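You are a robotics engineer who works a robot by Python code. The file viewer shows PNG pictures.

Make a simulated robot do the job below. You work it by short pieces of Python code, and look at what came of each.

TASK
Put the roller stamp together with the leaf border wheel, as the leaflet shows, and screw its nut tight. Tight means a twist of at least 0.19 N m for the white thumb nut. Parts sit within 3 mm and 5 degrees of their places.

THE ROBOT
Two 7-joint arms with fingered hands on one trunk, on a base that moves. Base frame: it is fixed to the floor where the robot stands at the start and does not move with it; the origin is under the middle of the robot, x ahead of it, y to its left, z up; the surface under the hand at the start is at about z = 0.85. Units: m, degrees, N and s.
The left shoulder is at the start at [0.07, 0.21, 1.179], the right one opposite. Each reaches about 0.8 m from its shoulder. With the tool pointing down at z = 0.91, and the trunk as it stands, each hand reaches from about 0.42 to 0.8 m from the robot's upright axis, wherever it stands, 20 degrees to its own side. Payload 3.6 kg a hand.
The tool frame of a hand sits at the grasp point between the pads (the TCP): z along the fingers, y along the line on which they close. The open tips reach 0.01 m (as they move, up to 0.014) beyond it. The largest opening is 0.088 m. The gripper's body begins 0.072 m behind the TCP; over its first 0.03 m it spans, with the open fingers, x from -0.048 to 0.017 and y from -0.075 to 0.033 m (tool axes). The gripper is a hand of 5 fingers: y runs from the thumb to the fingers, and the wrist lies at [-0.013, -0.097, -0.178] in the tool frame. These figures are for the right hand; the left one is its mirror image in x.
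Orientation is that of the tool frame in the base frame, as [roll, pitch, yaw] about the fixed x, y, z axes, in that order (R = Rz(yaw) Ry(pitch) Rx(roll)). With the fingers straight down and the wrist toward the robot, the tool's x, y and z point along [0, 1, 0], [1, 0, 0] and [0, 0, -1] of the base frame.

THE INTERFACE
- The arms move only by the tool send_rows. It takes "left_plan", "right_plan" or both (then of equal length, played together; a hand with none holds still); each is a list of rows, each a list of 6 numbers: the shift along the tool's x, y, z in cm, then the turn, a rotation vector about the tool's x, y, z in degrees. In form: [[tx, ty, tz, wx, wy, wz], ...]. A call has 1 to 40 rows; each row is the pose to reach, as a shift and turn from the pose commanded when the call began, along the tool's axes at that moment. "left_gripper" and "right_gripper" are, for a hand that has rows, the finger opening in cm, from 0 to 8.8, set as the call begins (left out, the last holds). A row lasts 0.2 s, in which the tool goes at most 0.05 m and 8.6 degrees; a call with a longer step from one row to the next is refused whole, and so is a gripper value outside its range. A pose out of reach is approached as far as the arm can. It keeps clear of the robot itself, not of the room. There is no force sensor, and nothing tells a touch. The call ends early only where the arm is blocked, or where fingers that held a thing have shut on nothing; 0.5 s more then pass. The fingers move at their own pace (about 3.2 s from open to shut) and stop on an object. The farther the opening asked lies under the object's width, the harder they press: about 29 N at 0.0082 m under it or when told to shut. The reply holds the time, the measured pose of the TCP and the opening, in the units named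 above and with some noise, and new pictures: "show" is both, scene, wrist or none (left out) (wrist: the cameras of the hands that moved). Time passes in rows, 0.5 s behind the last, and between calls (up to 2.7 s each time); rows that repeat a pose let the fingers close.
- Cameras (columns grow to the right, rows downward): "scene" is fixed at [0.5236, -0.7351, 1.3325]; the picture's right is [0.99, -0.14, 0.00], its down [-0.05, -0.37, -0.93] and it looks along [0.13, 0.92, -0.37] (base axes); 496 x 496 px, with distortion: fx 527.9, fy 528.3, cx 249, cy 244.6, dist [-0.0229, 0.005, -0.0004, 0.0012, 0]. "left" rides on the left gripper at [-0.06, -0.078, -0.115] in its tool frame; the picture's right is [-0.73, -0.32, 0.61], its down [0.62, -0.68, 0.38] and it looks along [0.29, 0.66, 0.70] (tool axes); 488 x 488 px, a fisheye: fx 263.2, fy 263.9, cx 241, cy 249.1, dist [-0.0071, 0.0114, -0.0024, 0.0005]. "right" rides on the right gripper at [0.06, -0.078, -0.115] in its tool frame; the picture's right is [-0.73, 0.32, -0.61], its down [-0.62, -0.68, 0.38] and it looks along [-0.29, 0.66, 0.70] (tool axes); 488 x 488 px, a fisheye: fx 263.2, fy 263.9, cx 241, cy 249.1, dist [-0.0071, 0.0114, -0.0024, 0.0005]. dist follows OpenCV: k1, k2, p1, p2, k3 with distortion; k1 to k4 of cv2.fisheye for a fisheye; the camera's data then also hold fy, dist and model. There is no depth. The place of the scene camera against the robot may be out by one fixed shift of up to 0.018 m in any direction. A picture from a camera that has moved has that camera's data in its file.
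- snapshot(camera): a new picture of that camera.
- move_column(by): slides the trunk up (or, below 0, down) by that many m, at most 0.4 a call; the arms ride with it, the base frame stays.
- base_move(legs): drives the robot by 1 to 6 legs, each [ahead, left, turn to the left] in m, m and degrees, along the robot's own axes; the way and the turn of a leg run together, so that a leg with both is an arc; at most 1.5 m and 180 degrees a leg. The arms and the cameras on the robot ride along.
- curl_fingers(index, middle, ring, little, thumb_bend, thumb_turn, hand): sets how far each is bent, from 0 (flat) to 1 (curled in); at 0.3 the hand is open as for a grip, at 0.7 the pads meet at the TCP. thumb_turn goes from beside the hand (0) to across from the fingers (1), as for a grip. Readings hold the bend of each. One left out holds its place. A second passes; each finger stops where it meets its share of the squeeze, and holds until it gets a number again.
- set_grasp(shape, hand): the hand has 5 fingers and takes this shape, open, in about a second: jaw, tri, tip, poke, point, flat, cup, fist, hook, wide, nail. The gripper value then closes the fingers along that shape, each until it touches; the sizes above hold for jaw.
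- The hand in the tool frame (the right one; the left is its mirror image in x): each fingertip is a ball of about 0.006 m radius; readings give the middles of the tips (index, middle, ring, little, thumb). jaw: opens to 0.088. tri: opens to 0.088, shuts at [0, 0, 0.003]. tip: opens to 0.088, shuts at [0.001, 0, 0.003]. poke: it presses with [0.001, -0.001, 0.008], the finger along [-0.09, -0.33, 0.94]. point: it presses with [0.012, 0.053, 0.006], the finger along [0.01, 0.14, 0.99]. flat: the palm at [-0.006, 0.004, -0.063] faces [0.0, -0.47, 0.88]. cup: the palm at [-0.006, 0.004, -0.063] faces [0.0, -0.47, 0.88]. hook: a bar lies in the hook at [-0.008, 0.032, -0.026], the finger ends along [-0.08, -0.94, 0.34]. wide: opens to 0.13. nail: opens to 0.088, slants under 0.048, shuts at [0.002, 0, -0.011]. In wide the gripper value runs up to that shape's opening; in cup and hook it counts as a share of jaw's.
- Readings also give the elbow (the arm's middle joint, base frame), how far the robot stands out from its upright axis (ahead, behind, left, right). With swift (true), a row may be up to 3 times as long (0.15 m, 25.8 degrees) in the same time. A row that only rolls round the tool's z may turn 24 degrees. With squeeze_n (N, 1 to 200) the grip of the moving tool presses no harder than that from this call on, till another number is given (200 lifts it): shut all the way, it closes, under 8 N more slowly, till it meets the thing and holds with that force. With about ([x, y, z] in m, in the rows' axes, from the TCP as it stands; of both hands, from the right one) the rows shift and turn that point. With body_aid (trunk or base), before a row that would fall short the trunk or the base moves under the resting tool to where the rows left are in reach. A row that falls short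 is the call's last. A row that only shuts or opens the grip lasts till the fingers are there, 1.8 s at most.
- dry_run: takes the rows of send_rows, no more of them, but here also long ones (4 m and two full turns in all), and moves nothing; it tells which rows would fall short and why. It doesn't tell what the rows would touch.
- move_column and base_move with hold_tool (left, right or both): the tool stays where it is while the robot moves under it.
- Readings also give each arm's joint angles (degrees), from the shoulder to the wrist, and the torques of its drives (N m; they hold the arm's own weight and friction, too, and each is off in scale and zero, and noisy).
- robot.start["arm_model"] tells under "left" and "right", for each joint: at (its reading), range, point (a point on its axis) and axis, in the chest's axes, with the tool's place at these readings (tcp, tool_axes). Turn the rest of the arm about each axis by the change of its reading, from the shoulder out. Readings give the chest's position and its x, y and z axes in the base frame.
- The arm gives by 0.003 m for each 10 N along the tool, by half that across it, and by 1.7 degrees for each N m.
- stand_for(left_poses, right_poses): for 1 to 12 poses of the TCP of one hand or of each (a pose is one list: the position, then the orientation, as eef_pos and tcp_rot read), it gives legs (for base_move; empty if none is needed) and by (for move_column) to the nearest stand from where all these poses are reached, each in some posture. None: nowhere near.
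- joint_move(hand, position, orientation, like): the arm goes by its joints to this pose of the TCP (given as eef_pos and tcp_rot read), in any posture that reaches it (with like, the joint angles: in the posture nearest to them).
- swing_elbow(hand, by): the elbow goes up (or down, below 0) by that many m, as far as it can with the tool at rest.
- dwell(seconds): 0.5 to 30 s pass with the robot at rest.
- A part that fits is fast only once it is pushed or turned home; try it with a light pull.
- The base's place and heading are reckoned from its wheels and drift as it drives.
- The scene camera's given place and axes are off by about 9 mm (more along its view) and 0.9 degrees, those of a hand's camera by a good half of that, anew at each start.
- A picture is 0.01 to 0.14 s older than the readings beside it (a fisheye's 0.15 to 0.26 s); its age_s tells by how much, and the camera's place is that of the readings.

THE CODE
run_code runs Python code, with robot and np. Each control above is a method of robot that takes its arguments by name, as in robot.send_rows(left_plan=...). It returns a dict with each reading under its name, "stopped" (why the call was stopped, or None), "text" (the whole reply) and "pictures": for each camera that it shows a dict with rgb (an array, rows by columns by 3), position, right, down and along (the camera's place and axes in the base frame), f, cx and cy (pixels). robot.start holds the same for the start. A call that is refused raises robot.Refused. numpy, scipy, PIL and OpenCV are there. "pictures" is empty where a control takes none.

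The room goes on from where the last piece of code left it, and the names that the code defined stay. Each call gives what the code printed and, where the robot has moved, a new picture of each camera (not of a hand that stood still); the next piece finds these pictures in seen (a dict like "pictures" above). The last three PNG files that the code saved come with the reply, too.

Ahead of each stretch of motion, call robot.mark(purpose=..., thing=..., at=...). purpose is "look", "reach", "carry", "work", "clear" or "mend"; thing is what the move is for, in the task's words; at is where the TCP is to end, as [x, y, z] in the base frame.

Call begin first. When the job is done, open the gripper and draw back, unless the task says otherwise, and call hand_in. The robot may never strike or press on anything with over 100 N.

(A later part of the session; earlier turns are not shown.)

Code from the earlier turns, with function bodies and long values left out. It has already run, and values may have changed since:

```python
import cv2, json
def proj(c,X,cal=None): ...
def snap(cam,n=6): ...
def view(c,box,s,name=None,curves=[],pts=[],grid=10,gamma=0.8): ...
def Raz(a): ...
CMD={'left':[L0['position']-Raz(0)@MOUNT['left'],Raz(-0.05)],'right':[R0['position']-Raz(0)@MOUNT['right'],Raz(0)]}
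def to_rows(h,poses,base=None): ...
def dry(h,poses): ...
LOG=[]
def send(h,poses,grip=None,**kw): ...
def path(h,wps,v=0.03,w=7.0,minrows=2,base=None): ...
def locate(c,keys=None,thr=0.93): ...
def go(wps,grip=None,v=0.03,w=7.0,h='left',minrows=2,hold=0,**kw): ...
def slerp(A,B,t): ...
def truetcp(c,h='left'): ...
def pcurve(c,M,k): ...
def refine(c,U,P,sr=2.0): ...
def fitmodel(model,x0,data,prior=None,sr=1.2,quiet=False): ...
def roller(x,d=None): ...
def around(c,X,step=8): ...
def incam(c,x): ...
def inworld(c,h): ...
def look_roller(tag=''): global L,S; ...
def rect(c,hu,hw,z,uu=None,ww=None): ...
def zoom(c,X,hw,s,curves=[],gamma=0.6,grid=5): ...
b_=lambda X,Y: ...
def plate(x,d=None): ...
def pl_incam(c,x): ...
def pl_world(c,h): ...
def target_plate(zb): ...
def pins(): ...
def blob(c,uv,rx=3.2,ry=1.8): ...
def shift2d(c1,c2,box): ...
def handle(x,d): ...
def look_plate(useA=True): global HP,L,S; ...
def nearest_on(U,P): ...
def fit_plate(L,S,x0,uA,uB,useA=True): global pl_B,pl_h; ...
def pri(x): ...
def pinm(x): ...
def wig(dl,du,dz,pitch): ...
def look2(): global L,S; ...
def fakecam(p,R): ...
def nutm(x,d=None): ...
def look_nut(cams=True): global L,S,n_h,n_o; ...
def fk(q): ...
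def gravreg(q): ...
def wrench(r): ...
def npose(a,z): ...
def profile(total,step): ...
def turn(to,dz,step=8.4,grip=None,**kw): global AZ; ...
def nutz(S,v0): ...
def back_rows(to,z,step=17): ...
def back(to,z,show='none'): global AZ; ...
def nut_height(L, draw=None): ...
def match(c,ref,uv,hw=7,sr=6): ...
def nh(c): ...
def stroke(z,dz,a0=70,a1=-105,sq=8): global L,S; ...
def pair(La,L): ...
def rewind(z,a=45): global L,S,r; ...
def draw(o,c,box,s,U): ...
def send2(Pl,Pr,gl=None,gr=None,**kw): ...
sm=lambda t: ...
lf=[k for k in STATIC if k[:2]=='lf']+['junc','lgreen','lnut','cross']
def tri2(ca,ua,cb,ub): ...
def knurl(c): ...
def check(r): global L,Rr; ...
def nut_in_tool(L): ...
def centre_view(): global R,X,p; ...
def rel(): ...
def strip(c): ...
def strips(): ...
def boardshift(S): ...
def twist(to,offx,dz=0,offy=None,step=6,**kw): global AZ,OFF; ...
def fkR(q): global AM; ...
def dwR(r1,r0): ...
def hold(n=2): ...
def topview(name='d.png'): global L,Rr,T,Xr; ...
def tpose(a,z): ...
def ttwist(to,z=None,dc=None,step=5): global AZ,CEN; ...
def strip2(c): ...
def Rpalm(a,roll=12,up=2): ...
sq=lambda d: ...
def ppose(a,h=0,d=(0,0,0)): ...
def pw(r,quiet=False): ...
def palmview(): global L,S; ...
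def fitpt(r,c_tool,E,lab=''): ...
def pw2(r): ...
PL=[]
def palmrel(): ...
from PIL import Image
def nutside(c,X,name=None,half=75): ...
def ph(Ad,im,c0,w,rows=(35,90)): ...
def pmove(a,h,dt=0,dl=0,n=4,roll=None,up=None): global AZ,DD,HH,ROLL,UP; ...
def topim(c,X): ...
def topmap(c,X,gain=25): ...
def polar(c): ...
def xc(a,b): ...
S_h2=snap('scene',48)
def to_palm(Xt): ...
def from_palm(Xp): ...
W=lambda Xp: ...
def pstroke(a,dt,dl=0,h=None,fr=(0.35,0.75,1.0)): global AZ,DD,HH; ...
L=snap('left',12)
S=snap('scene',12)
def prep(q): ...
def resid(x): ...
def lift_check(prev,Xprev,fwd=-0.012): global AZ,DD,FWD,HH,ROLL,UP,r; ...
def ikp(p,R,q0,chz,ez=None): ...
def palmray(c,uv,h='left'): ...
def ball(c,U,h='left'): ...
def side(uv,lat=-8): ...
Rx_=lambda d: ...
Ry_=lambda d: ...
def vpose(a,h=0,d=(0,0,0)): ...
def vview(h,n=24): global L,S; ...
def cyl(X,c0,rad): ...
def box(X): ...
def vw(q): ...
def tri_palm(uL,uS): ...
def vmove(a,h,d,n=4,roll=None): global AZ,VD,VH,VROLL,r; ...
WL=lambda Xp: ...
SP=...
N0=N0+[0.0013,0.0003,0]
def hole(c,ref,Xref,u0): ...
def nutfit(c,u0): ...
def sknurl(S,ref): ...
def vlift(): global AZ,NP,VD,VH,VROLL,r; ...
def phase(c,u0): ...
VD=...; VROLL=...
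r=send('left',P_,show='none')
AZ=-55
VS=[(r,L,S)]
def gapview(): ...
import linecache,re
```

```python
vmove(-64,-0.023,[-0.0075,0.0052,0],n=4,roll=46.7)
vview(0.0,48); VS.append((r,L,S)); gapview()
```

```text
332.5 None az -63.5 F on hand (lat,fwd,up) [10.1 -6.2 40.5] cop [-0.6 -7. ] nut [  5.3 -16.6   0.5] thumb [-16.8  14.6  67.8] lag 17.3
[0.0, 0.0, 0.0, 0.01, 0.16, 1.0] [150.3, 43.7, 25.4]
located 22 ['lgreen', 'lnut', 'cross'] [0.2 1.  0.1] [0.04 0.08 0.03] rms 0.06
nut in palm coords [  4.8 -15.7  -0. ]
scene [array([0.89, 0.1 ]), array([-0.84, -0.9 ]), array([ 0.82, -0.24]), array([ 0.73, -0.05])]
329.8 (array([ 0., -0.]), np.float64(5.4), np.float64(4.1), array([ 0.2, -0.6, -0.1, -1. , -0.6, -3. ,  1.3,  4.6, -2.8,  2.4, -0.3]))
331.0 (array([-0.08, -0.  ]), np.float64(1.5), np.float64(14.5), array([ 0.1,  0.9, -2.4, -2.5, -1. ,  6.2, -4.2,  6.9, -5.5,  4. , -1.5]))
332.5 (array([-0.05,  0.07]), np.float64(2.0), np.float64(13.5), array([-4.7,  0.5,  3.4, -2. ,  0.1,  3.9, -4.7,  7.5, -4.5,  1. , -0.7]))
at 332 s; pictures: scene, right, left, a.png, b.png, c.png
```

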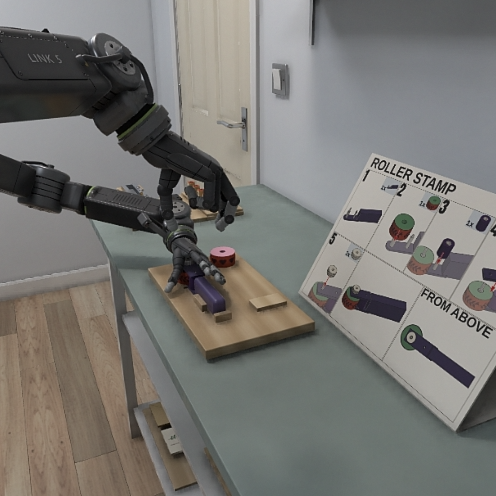

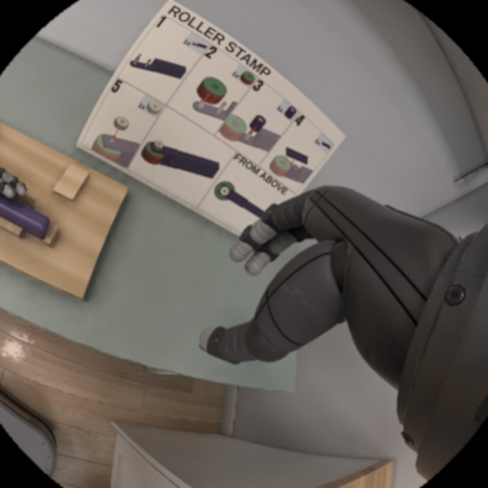

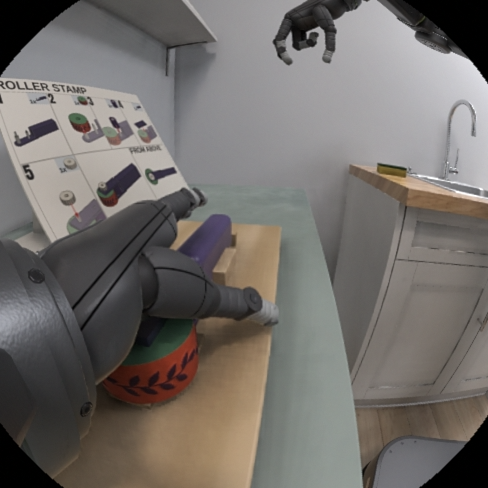

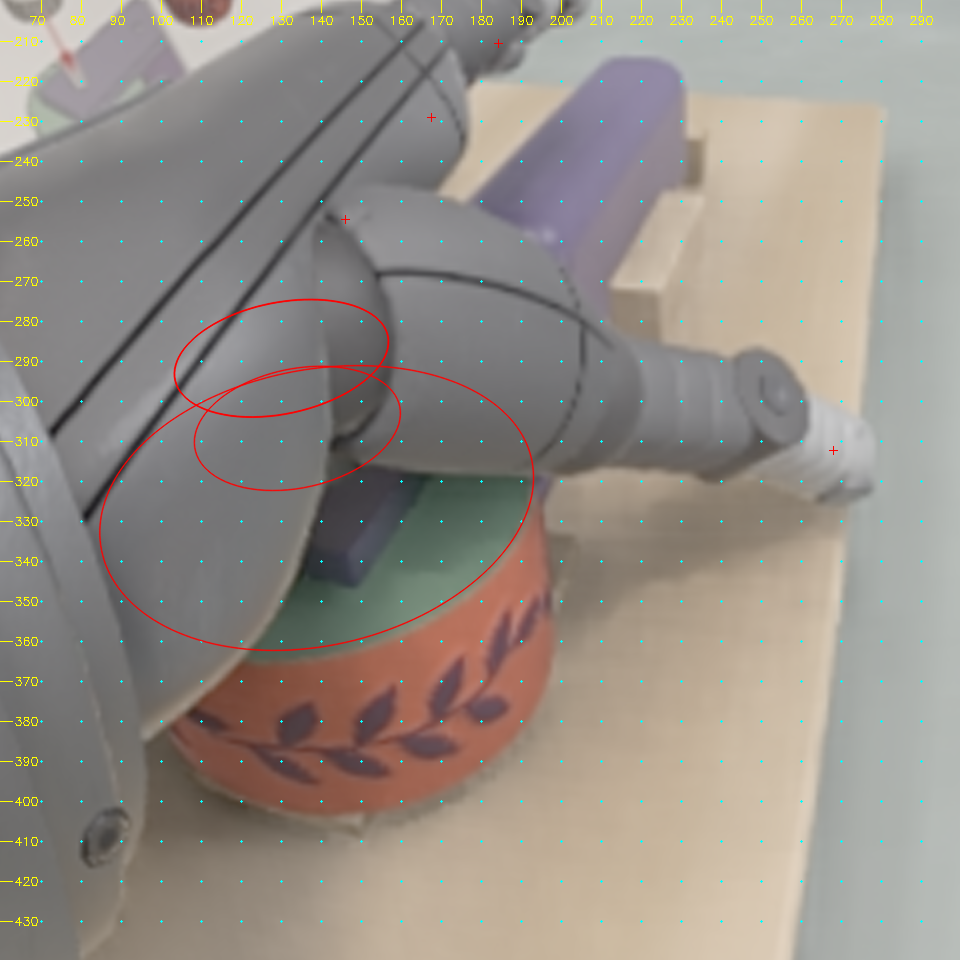

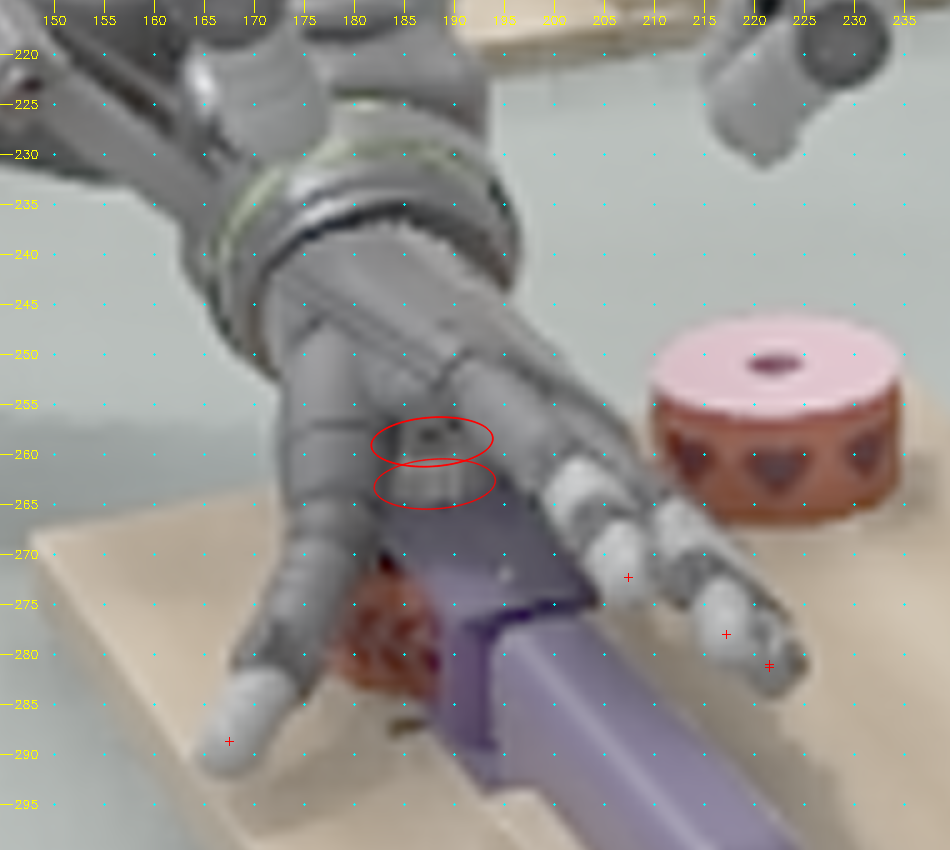

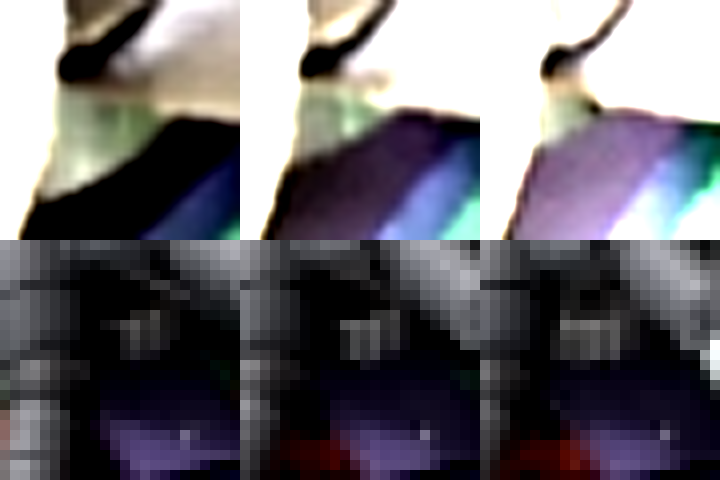

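```python
vmove(-72,-0.0238,[-0.0088,0.0056,0],n=4)
vview(0.0,48); VS.append((r,L,S)); gapview()
```

```text
334.0 None az -71.0 F on hand (lat,fwd,up) [14.6 -7.6 43.5] cop [ 3.9 -6. ] nut [  4.3 -17.5  -0.3] thumb [-16.   14.9  68.1] lag 17.5
[0.0, 0.0, 0.0, 0.01, 0.16, 1.0] [150.7, 43.3, 18.2]
located 20 ['junc', 'lgreen', 'lnut', 'cross'] [-0.3  1.3  0.1] [0.12 0.24 0.29] rms 0.74
nut in palm coords [  3.7 -16.1  -0.2]
scene [array([ 0.73, -0.04]), array([ 0.81, -0.15]), array([ 0.79, -0.24]), array([ 0.74, -0.05])]
329.8 (array([ 0., -0.]), np.float64(5.4), np.float64(4.1), array([ 0.2, -0.6, -0.1, -1. , -0.6, -3. ,  1.3,  4.6, -2.8,  2.4, -0.3]))
331.0 (array([-0.08, -0.  ]), np.float64(1.5), np.float64(14.5), array([ 0.1,  0.9, -2.4, -2.5, -1. ,  6.2, -4.2,  6.9, -5.5,  4. , -1.5]))
332.5 (array([-0.05,  0.07]), np.float64(2.0), np.float64(13.5), array([-4.7,  0.5,  3.4, -2. ,  0.1,  3.9, -4.7,  7.5, -4.5,  1. , -0.7]))
334.0 (array([-0.13, -0.01]), np.float64(1.9), np.float64(8.2), array([-2.5,  3.7,  1.6,  1. , -0.4,  2.2, -3.1,  2.9, -6.4,  6.7, -4. ]))
at 334 s; pictures: scene, left, a.png, b.png, c.png
```

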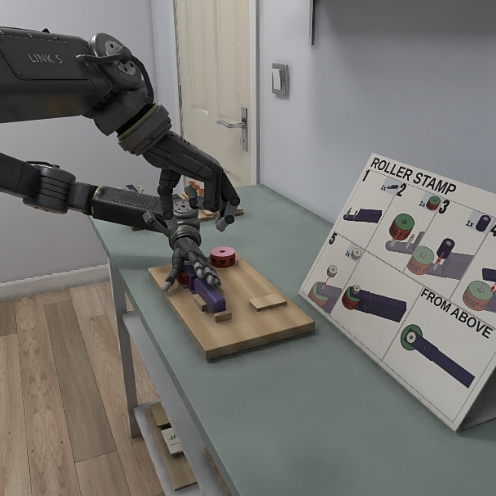

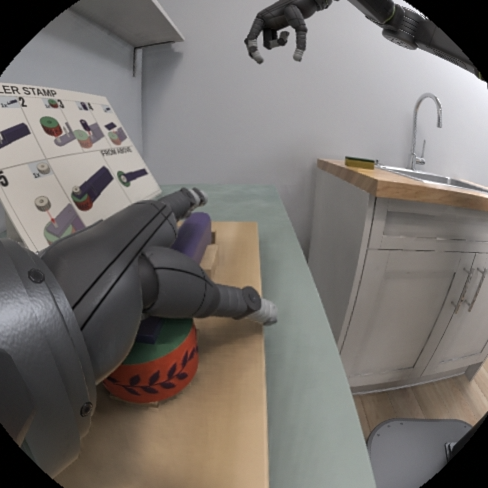

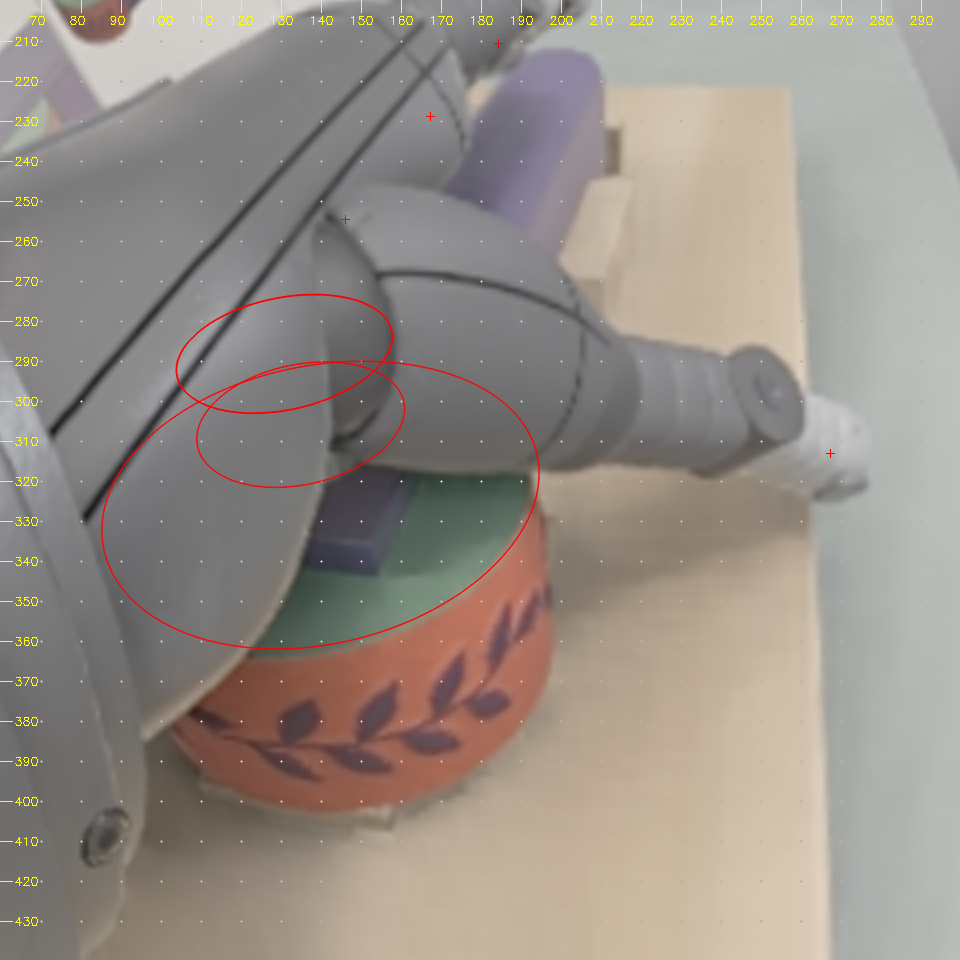

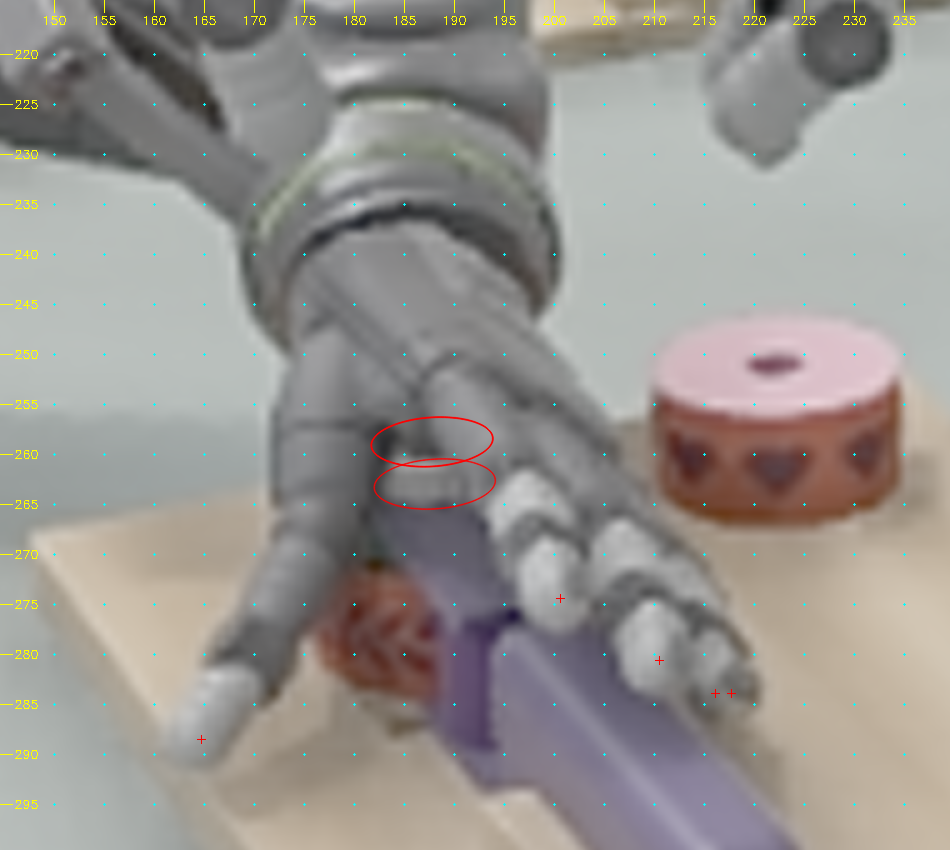

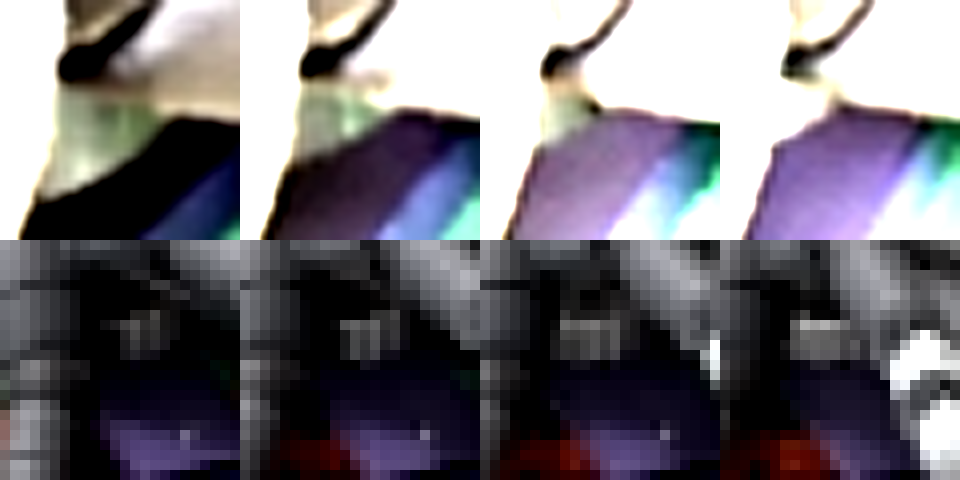

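```python
FB=24; FR=8.5; TM=np.array([12.2,92.9,1.7]); NT0=N0+[0.0006,0,0]
def fpose(a,h=0,d=(0,0,0),tm=None):
    R=Raz(a)@Rx_(FB)@Ry_(-FR)@Rx_(-28.1); return (NT0+Raz(a)@np.array(d)+[0,0,0.006+h]-R@from_palm(TM if tm is None else tm),R)
for a in (-35,-45,-60,-75,-85):
    q,cst=ikp(*fpose(a,-0.02),np.array(r['left_joint angles']),1.175); print(a,q.round(0),round(cst,2))
W_=[]; r0=VROLL
for h,f in ((-0.011,0.45),(0.002,0.0),(0.016,0.0)):
    VROLL=44+(r0-44)*f; W_.append(vpose(AZ+1.0*(1-f),h,Raz(AZ)@(VD*f+np.array([-0.001,0.0015,0])*(1-f))))
VROLL=r0; A0=-45
e_=fpose(A0,0.030); mid=(0.5*(W_[-1][0]+e_[0])+[0,0,0.014],slerp(W_[-1][1],e_[1],0.45))
W_+=[mid,fpose(A0,0.020,(0,0.006,0)),fpose(A0,0.005)]
P_=path('left',W_,0.016,7,2); print(len(P_))
HS=[(c_,q) for c_,q in SP]+[(np.array(b)+(np.array(t)-b)*f,7) for b,t in (((-13,18,-9),(-16,88,1.7)),((1,20,-9),(3,97,3)),((15,16,-9),(21,89,2)),((27,12,-8),(39,67,1))) for f in np.linspace(0,1,8)]+[(np.array([0,-48,-8.]),22),(np.array([0,-80,-13.]),33),(np.array([-66,-97,-7.]),22),(np.array([0.6,13,71.]),8),(np.array([26,-10,-7.]),7)]
PK=np.array([621,281,894.7])
for p,R in P_:
    Xs=[((p+R@from_palm(c_))*1000,q) for c_,q in HS]
    print('nut %.0f plate %.0f wheel %.0f board %.0f pink %.0f'%(min(cyl(X,N0*1000,11.8)[0]-q for X,q in Xs),min(box(X)-q for X,q in Xs),min(cyl(X,N0*1000-[0,0,17.7],26)[0]-q for X,q in Xs),min(X[2]-q-867.4 for X,q in Xs),min(cyl(X,PK,26)[0]-q for X,q in Xs)))
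print(dry('left',P_)['text'][:300])
```

```text
-35 [ 28.  68. -43. 117.  67. -47.  12.] 0.01
-45 [ 39.  71. -54. 111.  85. -44.  -9.] 0.0
-60 [ 46.  67. -57.  99. 104. -53. -38.] 0.0
-75 [ 51.  60. -58.  84. 111. -68. -58.] 0.0
-85 [ 56.  54. -60.  73. 112. -78. -70.] 0.0
25
nut -5 plate -8 wheel -15 board -22 pink 40
nut -5 plate -7 wheel -14 board -21 pink 40
nut -5 plate -7 wheel -13 board -20 pink 40
nut -5 plate -7 wheel -11 board -18 pink 40
nut -5 plate -7 wheel -8 board -15 pink 40
nut -7 plate -4 wheel -6 board -11 pink 40
nut -5 plate -2 wheel -1 board -6 pink 41
nut -2 plate 4 wheel 5 board 1 pink 44
nut 4 plate 10 wheel 13 board 9 pink 48
nut 10 plate 17 wheel 21 board 18 pink 54
nut 20 plate 24 wheel 24 board 27 pink 69
nut 32 plate 30 wheel 24 board 36 pink 83
nut 34 plate 37 wheel 30 board 43 pink 91
nut 32 plate 40 wheel 36 board 45 pink 87
nut 31 plate 41 wheel 44 board 45 pink 82
nut 27 plate 38 wheel 44 board 44 pink 77
nut 23 plate 34 wheel 40 board 42 pink 75
nut 19 plate 30 wheel 36 board 39 pink 73
nut 15 plate 27 wheel 33 board 36 pink 71
nut 11 plate 23 wheel 29 board 32 pink 69
nut 8 plate 19 wheel 25 board 28 pink 66
nut 5 plate 17 wheel 23 board 26 pink 65
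nut 4 plate 15 wheel 21 board 24 pink 64
nut 3 plate 15 wheel 20 board 24 pink 64
nut 2 plate 14 wheel 20 board 23 pink 64
every row is in reach
left fingertips at the last pose, as now bent (base frame): [[0.524, 0.186, 0.934], [0.542, 0.194, 0.929], [0.55, 0.213, 0.93], [0.547, 0.239, 0.935], [0.45, 0.244, 0.903]]
at 334 s; pictures: scene
```

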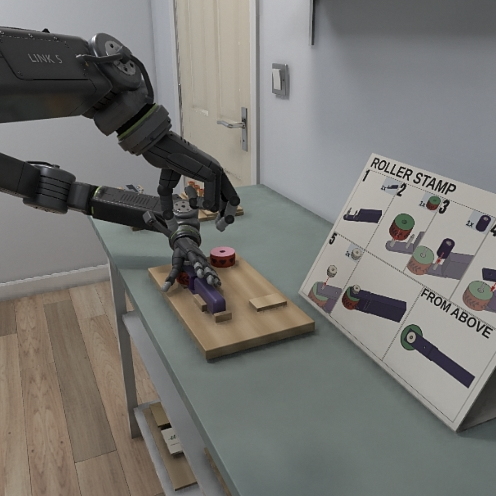

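```python
A0=-52; W_=W_[:3]; e_=fpose(A0,0.030); mid=(0.5*(W_[-1][0]+e_[0])+[0,0,0.008],slerp(W_[-1][1],e_[1],0.45))
W_+=[mid,fpose(A0,0.018,(0,0.006,0)),fpose(A0,0.005)]
robot.mark(purpose='reach',thing='white thumb nut',at=[float(v) for v in W_[-1][0]])
r=go(W_,v=0.02,w=8,show='none'); AZ=A0; FH=0.005; FD=np.zeros(3)
def fview(n=48):
    global L,S
    L=snap('left',n); locate(L,lf,0.85); S=snap('scene',32)
    pl_,Rl_=truetcp(L); tp=pl_+np.array(r['left_fingertips'])@Rl_.T; print('tips rel nut (lat,fwd,down)',((tp[1:3]-NT0)@Raz(AZ)*1000).round(1).tolist(),'palm',to_palm(r['left_fingertips'][1:3]).round(1).tolist())
    M=nutm(np.r_[NT0,0,0]); u=np.round(proj(L,NT0)[0]).astype(int)
    view(L,(u[0]-40,u[1]-40,u[0]+40,u[1]+40),11,'a.png',[M['top'],M['bot']],list(tp[:3]),gamma=0.7,grid=10)
    view(S,(165,230,215,280),16,'b.png',[M['top'],M['bot']],list(tp[:3]),gamma=0.6,grid=5)
    print('scene',[shift2d(S_h2,S,b)[:2].round(2) for b in [(208,292,226,310),(210,312,232,324),(246,292,288,312)]])
vw(r); fview(); FS=[(r,L,S)]
```

```text
Traceback (most recent call last):
  File "code185", line 4, in <module>
    r=go(W_,v=0.02,w=8,show='none'); AZ=A0; FH=0.005; FD=np.zeros(3)
  File "code18", line 3, in go
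    P_=path(h,[(np.array(p,float),R) for p,R in wps],v,w,minrows); return send(h,P_+[P_[-1]]*hold,grip,**kw)
                                                                          ~~~~^^^^^^^^^^^^^^^^^^^^^^^^^^^^^^
  File "code7", line 7, in send
    r=robot.send_rows(**a,**kw)
Refused: row 12 steps farther than a row can; nothing moved
at 334 s; pictures: scene
```

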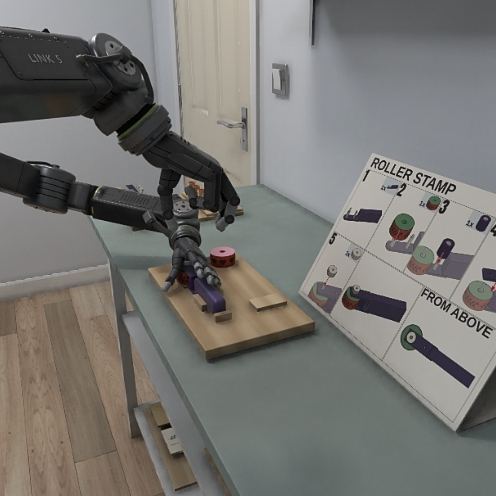

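```python
r=go(W_,v=0.019,w=6.5,show='none'); AZ=A0; FH=0.005; FD=np.zeros(3)
def fview(n=48):
    global L,S
    L=snap('left',n); locate(L,lf,0.85); S=snap('scene',32)
    pl_,Rl_=truetcp(L); tp=pl_+np.array(r['left_fingertips'])@Rl_.T; print('tips rel nut (lat,fwd,down)',((tp[1:3]-NT0)@Raz(AZ)*1000).round(1).tolist(),'palm',to_palm(r['left_fingertips'][1:3]).round(1).tolist())
    M=nutm(np.r_[NT0,0,0]); u=np.round(proj(L,NT0)[0]).astype(int)
    view(L,(u[0]-40,u[1]-40,u[0]+40,u[1]+40),11,'a.png',[M['top'],M['bot']],list(tp[:3]),gamma=0.7,grid=10)
    view(S,(165,230,215,280),16,'b.png',[M['top'],M['bot']],list(tp[:3]),gamma=0.6,grid=5)
    print('scene',[shift2d(S_h2,S,b)[:2].round(2) for b in [(208,292,226,310),(210,312,232,324),(246,292,288,312)]])
vw(r); fview(); FS=[(r,L,S)]
```

```text
t 339.2 stopped None cmd [0.4737 0.2538 0.9064] pos [0.4742, 0.2534, 0.9067] [176.0, 8.1, 41.5] w 0.0859
   tips [[-0.01, 0.0809, -0.02], [0.0091, 0.0889, -0.0171], [0.0282, 0.082, -0.0202], [0.0453, 0.0632, -0.0303], [-0.0113, -0.0166, 0.0038]] bend [0.0, 0.0, 0.0, 0.01, 0.2, 1.0]
   tq [8.88, 4.37, 5.83, 1.22, 0.04, 0.52, 0.02] q [52.9, 72.7, -64.6, 108.3, 98.3, -46.2, -21.3]
339.2 None az -52.1 F on hand (lat,fwd,up) [-0.2 -1.4  0.4] cop [-0.2 71.5] nut [13.1 96.7 12.4] thumb [-17.3  13.3  68.6] lag 0.7
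located 24 ['junc', 'lgreen', 'lnut', 'cross'] [-0.7  0.9 -0.7] [ 0.02  0.09 -0.02] rms 0.07
tips rel nut (lat,fwd,down) [[-8.9, 4.2, -12.4], [9.9, -4.0, -12.3]] palm [[3.1, 96.5, 0.5], [22.2, 89.0, 1.0]]
scene [array([ 0.67, -0.13]), array([ 0.76, -0.19]), array([ 0.75, -0.04])]
at 339 s; pictures: scene, left, a.png, b.png
```

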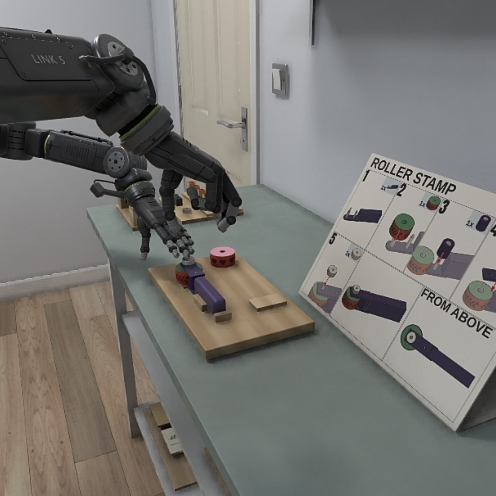

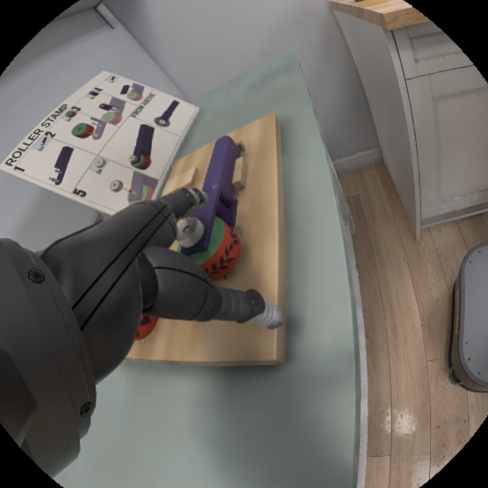

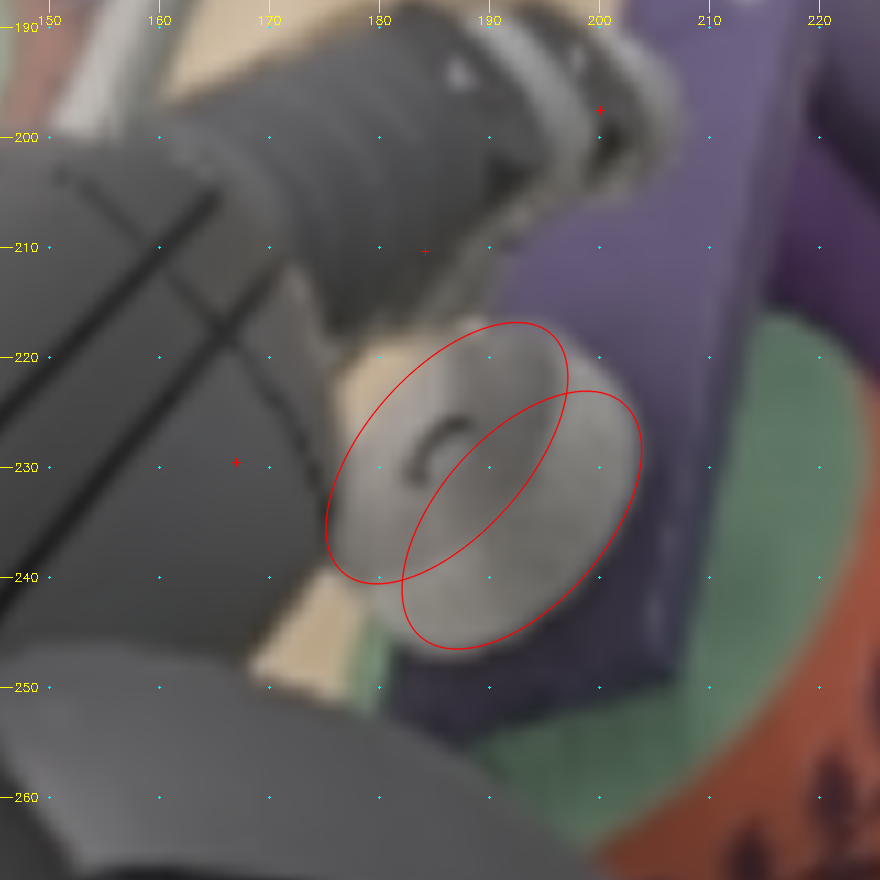

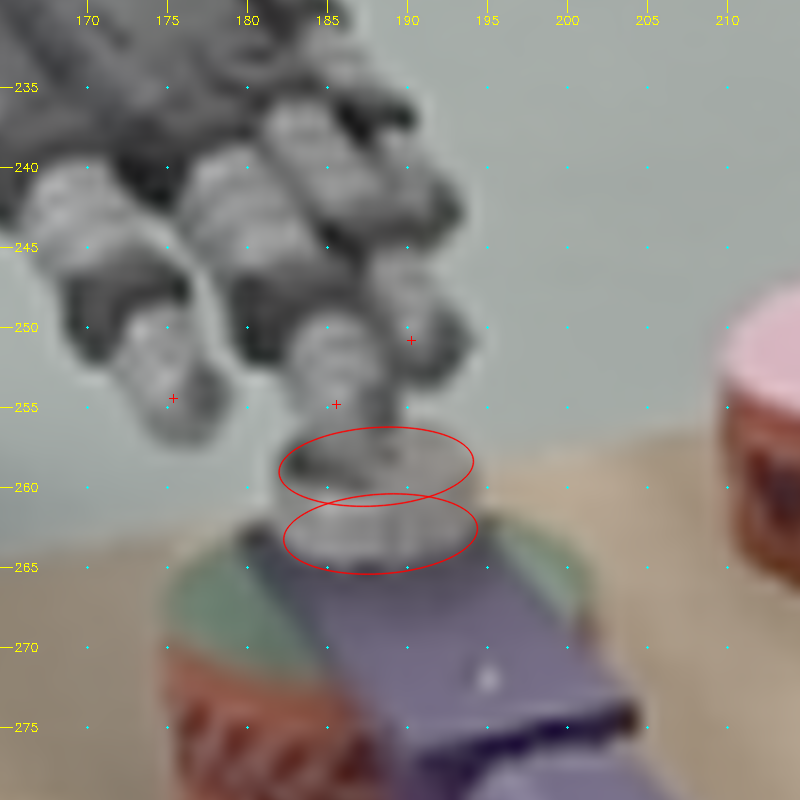

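```python
def fmove(a,h,d,n=3):
    global AZ,FH,FD,r
    d=np.array(d,float); P_=[fpose(AZ+(a-AZ)*f,FH+(h-FH)*f,FD+(d-FD)*f) for f in sm(np.arange(1,n+1)/n)]
    r=robot.send_rows(left_plan=to_rows('left',P_),show='none'); CMD['left']=list(P_[-1]); AZ,FH,FD=a,h,d; PL.append(r); F=vw(r); print('  ratio %.2f'%(np.hypot(*F[:2])/max(F[2],1)),r['left_bend'])
    assert r['stopped'] is None, r['stopped']
    return F
NT0=NT0-[0.0007,0,0]
robot.mark(purpose='work',thing='white thumb nut',at=[float(v) for v in fpose(-78,0)[0]])
fmove(AZ,-0.011,[-0.0005,0,0],n=5); fview(); FS.append((r,L,S))
```

```text
340.8 None az -51.7 F on hand (lat,fwd,up) [-0.4  0.  10.7] cop [1.3 4.6] nut [14.7 92.1  5.4] thumb [-17.3  13.3  68.6] lag 6.4
  ratio 0.04 [0.0, 0.0, 0.0, 0.01, 0.23, 1.0]
located 24 ['junc', 'lgreen', 'lnut', 'cross'] [ 0.   0.5 -0.6] [0.09 0.31 0.12] rms 0.05
tips rel nut (lat,fwd,down) [[-10.4, 6.1, -3.0], [8.6, -2.5, -3.1]] palm [[2.7, 97.2, -0.6], [22.0, 89.2, -0.2]]
scene [array([ 0.68, -0.15]), array([ 0.76, -0.2 ]), array([ 0.75, -0.04])]
at 341 s; pictures: scene, left, a.png, b.png
```

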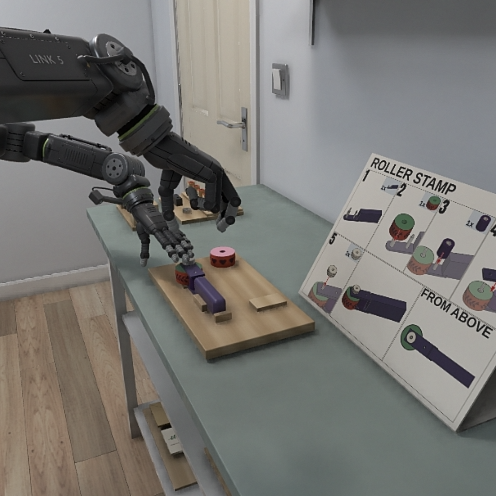

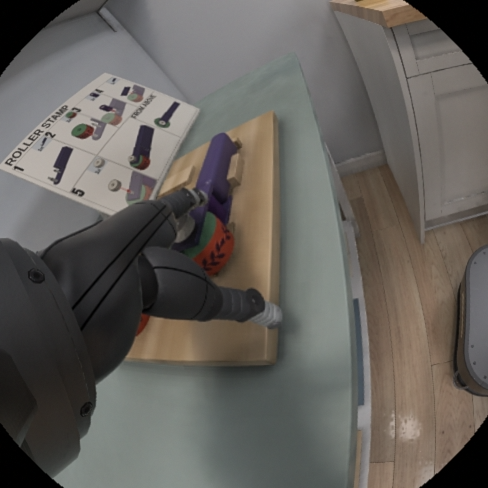

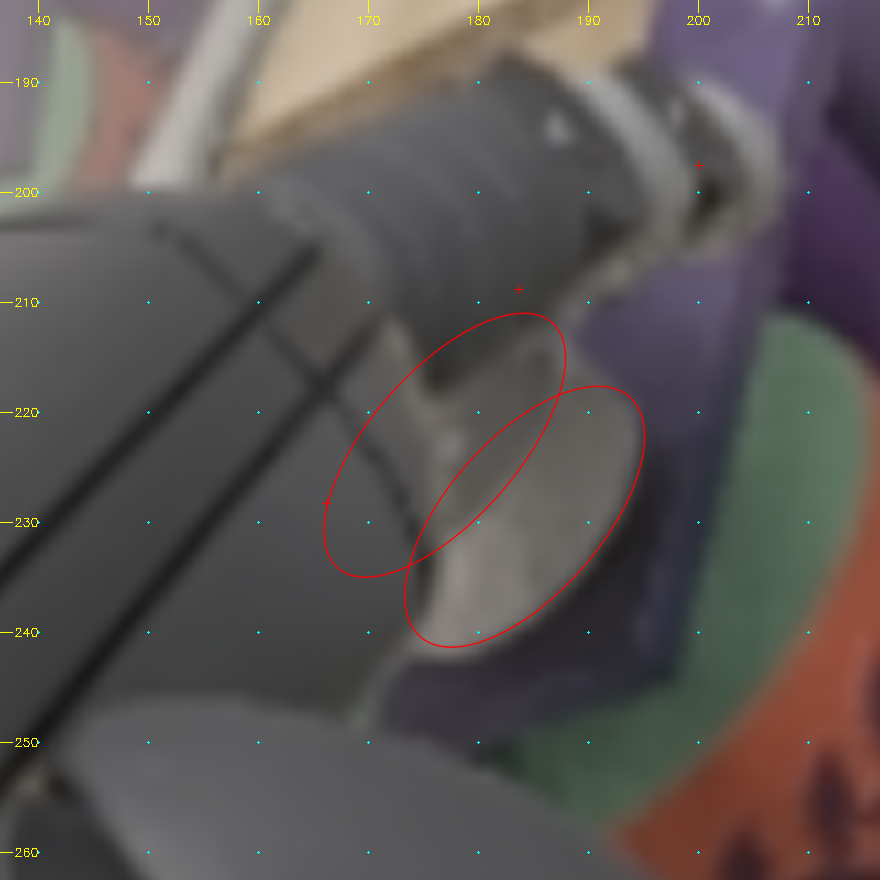

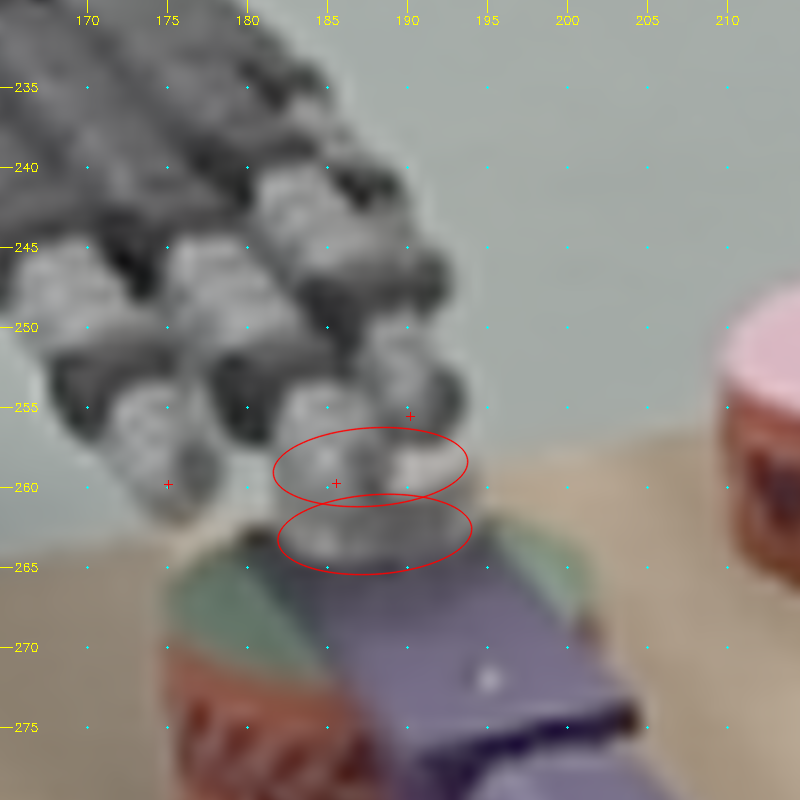

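```python
fmove(AZ,-0.0125,[0.0013,-0.0045,0],n=3); fview(); FS.append((r,L,S))
```

```text
342.1 None az -51.9 F on hand (lat,fwd,up) [-1.   1.   8.9] cop [ 4.1 18.7] nut [11.8 94.5  1.5] thumb [-17.3  13.3  68.6] lag 5.8
  ratio 0.16 [0.0, 0.0, 0.0, 0.01, 0.23, 1.0]
located 24 ['junc', 'lgreen', 'lnut', 'cross'] [-0.1 -0.4 -0.7] [-0.1   0.16 -0.04] rms 0.07
tips rel nut (lat,fwd,down) [[-8.0, 5.3, -2.8], [11.0, -4.2, -5.0]] palm [[3.6, 99.0, -3.7], [22.7, 89.3, -4.9]]
scene [array([ 0.67, -0.2 ]), array([ 0.77, -0.19]), array([ 0.75, -0.04])]
at 342 s; pictures: scene, left, a.png, b.png
```

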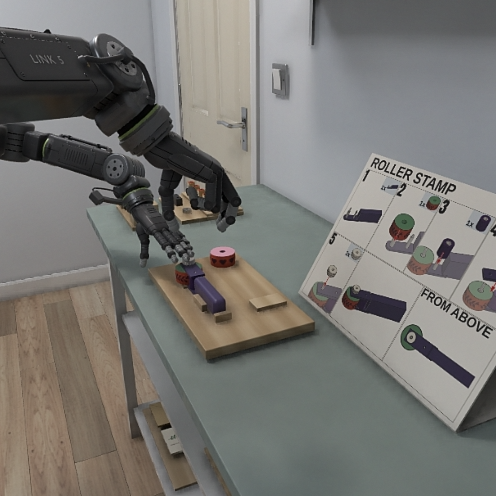

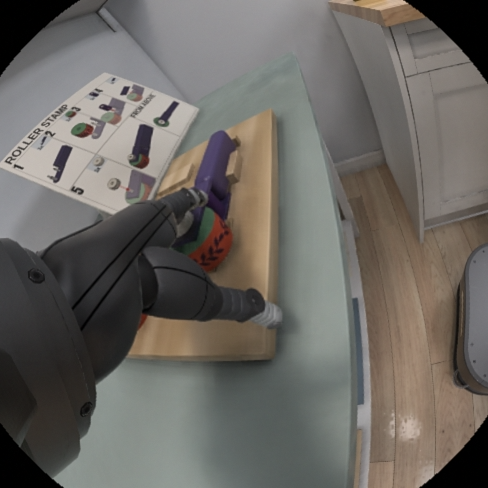

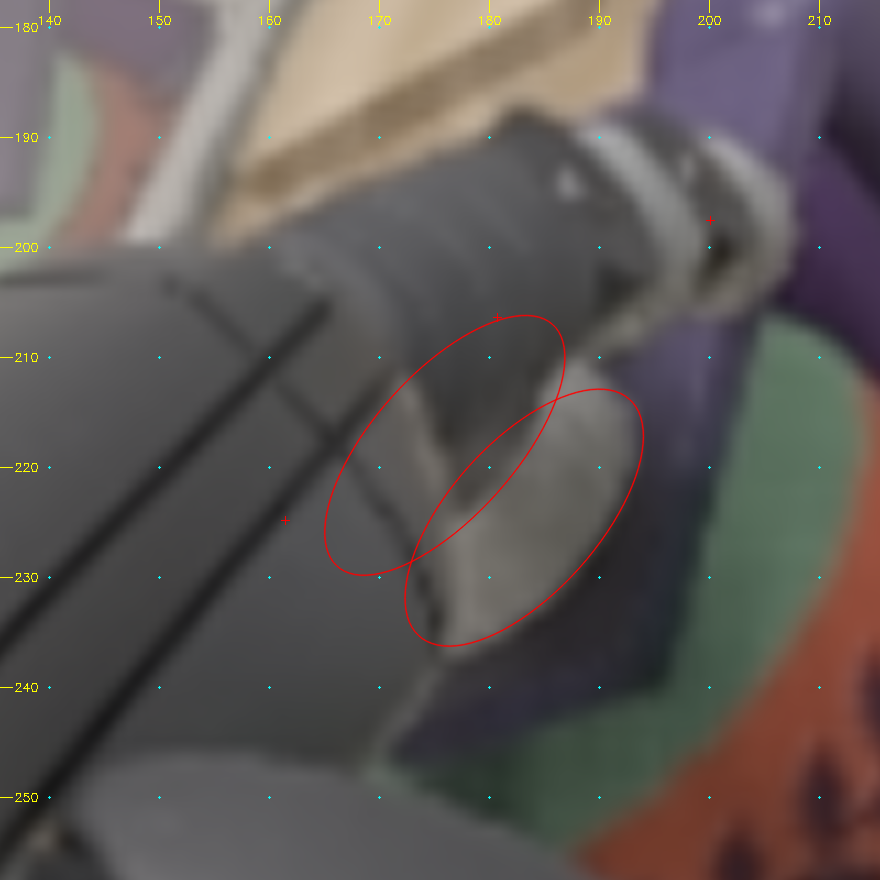

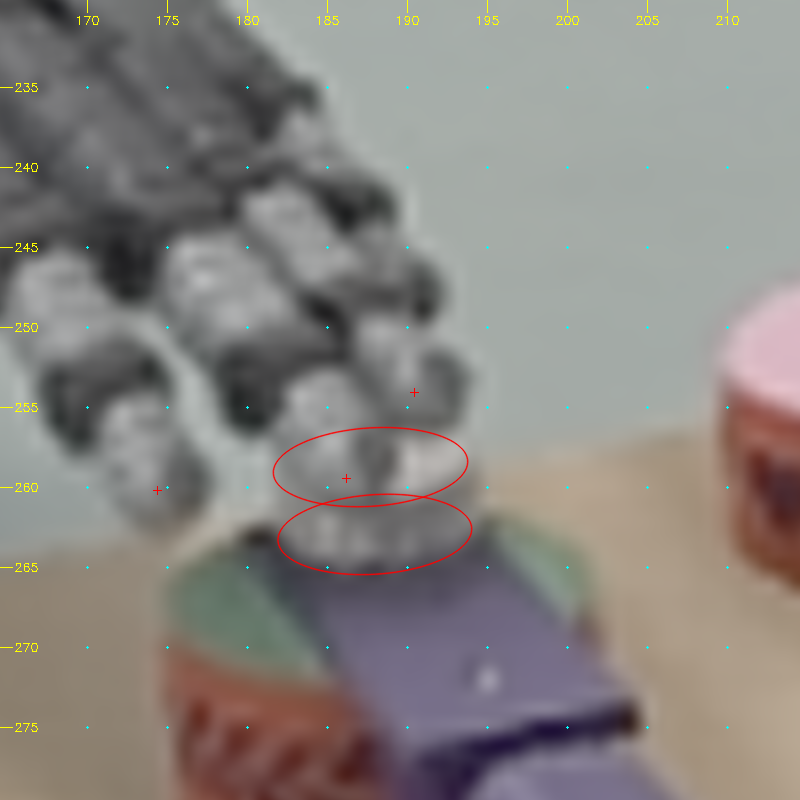

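```python
VROLL=42; NP=np.array([7.5,-15,4.5]); A0=-53; VD=np.array([-0.001,0.0018,0])
s_=fpose(AZ,0.030,FD); e_=vpose(A0,0.020); mid=(0.5*(s_[0]+e_[0])+[0,0,0.008],slerp(s_[1],e_[1],0.55))
W_=[fpose(AZ,0.004,FD*0.5),fpose(AZ,0.018,(0,0.005,0)),mid,vpose(A0,0.018),vpose(A0,0.004),vpose(A0,-0.010,Raz(A0)@VD)]
P_=path('left',W_,0.019,6.5,2); cl=[]
for p,R in P_:
    Xs=[((p+R@from_palm(c_))*1000,q) for c_,q in HS]
    cl.append([round(min(cyl(X,N0*1000,11.8)[0]-q for X,q in Xs)),round(min(box(X)-q for X,q in Xs)),round(min(cyl(X,N0*1000-[0,0,17.7],26)[0]-q for X,q in Xs)),round(min(X[2]-q-867.4 for X,q in Xs))])
print(cl); d_=dry('left',P_)['text'].split('\n')[0]; assert 'every row' in d_,d_
assert min(min(c_) for c_ in cl[7:-7])>3
robot.mark(purpose='reach',thing='white thumb nut',at=[float(v) for v in vpose(A0,0)[0]])
r=send('left',P_,show='none'); AZ=A0; VH=-0.010; vw(r); assert r['stopped'] is None
robot.mark(purpose='work',thing='white thumb nut',at=[float(v) for v in vpose(-72,0)[0]])
r=robot.curl_fingers(thumb_bend=0.7,thumb_turn=1.0,hand='left'); print(r['left_bend']); vw(r)
vview(0.0,32); VS=[(r,L,S)]
```

```text
[[-7, -3, 3, 6], [-7, -2, 4, 7], [-7, -1, 5, 8], [-7, 2, 8, 11], [-6, 6, 12, 15], [-1, 11, 17, 20], [6, 17, 23, 26], [13, 25, 31, 34], [18, 29, 35, 38], [24, 35, 41, 40], [31, 39, 40, 40], [34, 33, 29, 40], [29, 25, 19, 39], [23, 21, 12, 35], [21, 17, 14, 29], [14, 15, 21, 22], [9, 13, 18, 15], [3, 7, 12, 8], [-2, 2, 6, 1], [-5, -2, 1, -4], [-7, -3, -2, -8], [-8, -4, -4, -10], [-8, -5, -6, -11], [-8, -5, -6, -12], [-9, -6, -7, -12]]
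Traceback (most recent call last):
  File "code189", line 9, in <module>
    assert min(min(c_) for c_ in cl[7:-7])>3
           ^^^^^^^^^^^^^^^^^^^^^^^^^^^^^^^^^
AssertionError
at 342 s; pictures: scene
```

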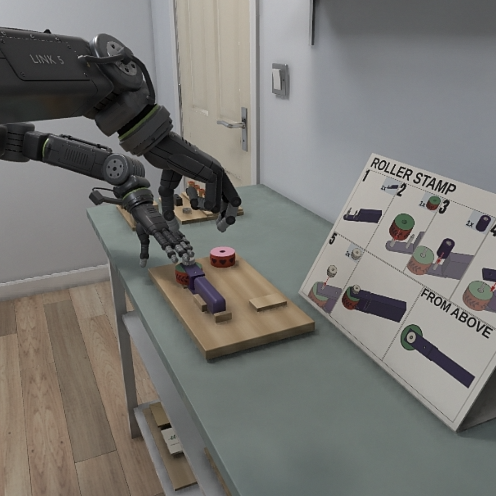

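```python
robot.mark(purpose='reach',thing='white thumb nut',at=[float(v) for v in vpose(A0,0)[0]])
r=send('left',P_,show='none'); AZ=A0; VH=-0.010; vw(r); assert r['stopped'] is None
robot.mark(purpose='work',thing='white thumb nut',at=[float(v) for v in vpose(-72,0)[0]])
r=robot.curl_fingers(thumb_bend=0.7,thumb_turn=1.0,hand='left'); print(r['left_bend']); vw(r)
vview(0.0,32); VS=[(r,L,S)]
```

```text
t 347.8 stopped None cmd [0.5342 0.1416 0.8781] pos [0.534, 0.1406, 0.8859] [148.9, 40.9, 35.2] w 0.0821
   tips [[-0.01, 0.0809, -0.02], [0.0095, 0.0898, -0.016], [0.028, 0.082, -0.0202], [0.0453, 0.0632, -0.0303], [-0.0007, -0.0122, 0.0044]] bend [0.0, 0.0, 0.0, 0.01, 0.32, 1.0]
   tq [2.44, 4.1, -2.43, -2.04, -2.2, 0.12, -0.39] q [39.7, 47.9, -53.0, 80.5, 135.6, -44.7, -43.3]
347.8 None az -52.8 F on hand (lat,fwd,up) [-1.4 -1.6 22.5] cop [-17.3   0.2] nut [  8.7 -17.7   2.2] thumb [-6.7 17.5 67.1] lag 7.9
[0.0, 0.0, 0.0, 0.01, 0.32, 0.95]
349.3 None az -53.1 F on hand (lat,fwd,up) [ 4.1 -1.  14. ] cop [11.4 -1.8] nut [  5.2 -17.9   1.8] thumb [-21.3   7.1  72.7] lag 5.3
located 24 ['lgreen', 'lnut', 'cross'] [ 0.3  0.7 -0. ] [0.1  0.16 0.1 ] rms 0.06
nut in palm coords [  4.  -16.1   1.4]
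scene [array([ 0.97, -0.16]), array([-0.03, -0.59]), array([ 0.84, -0.26]), array([ 0.77, -0.05])]
at 349 s; pictures: scene, left, a.png, b.png
```

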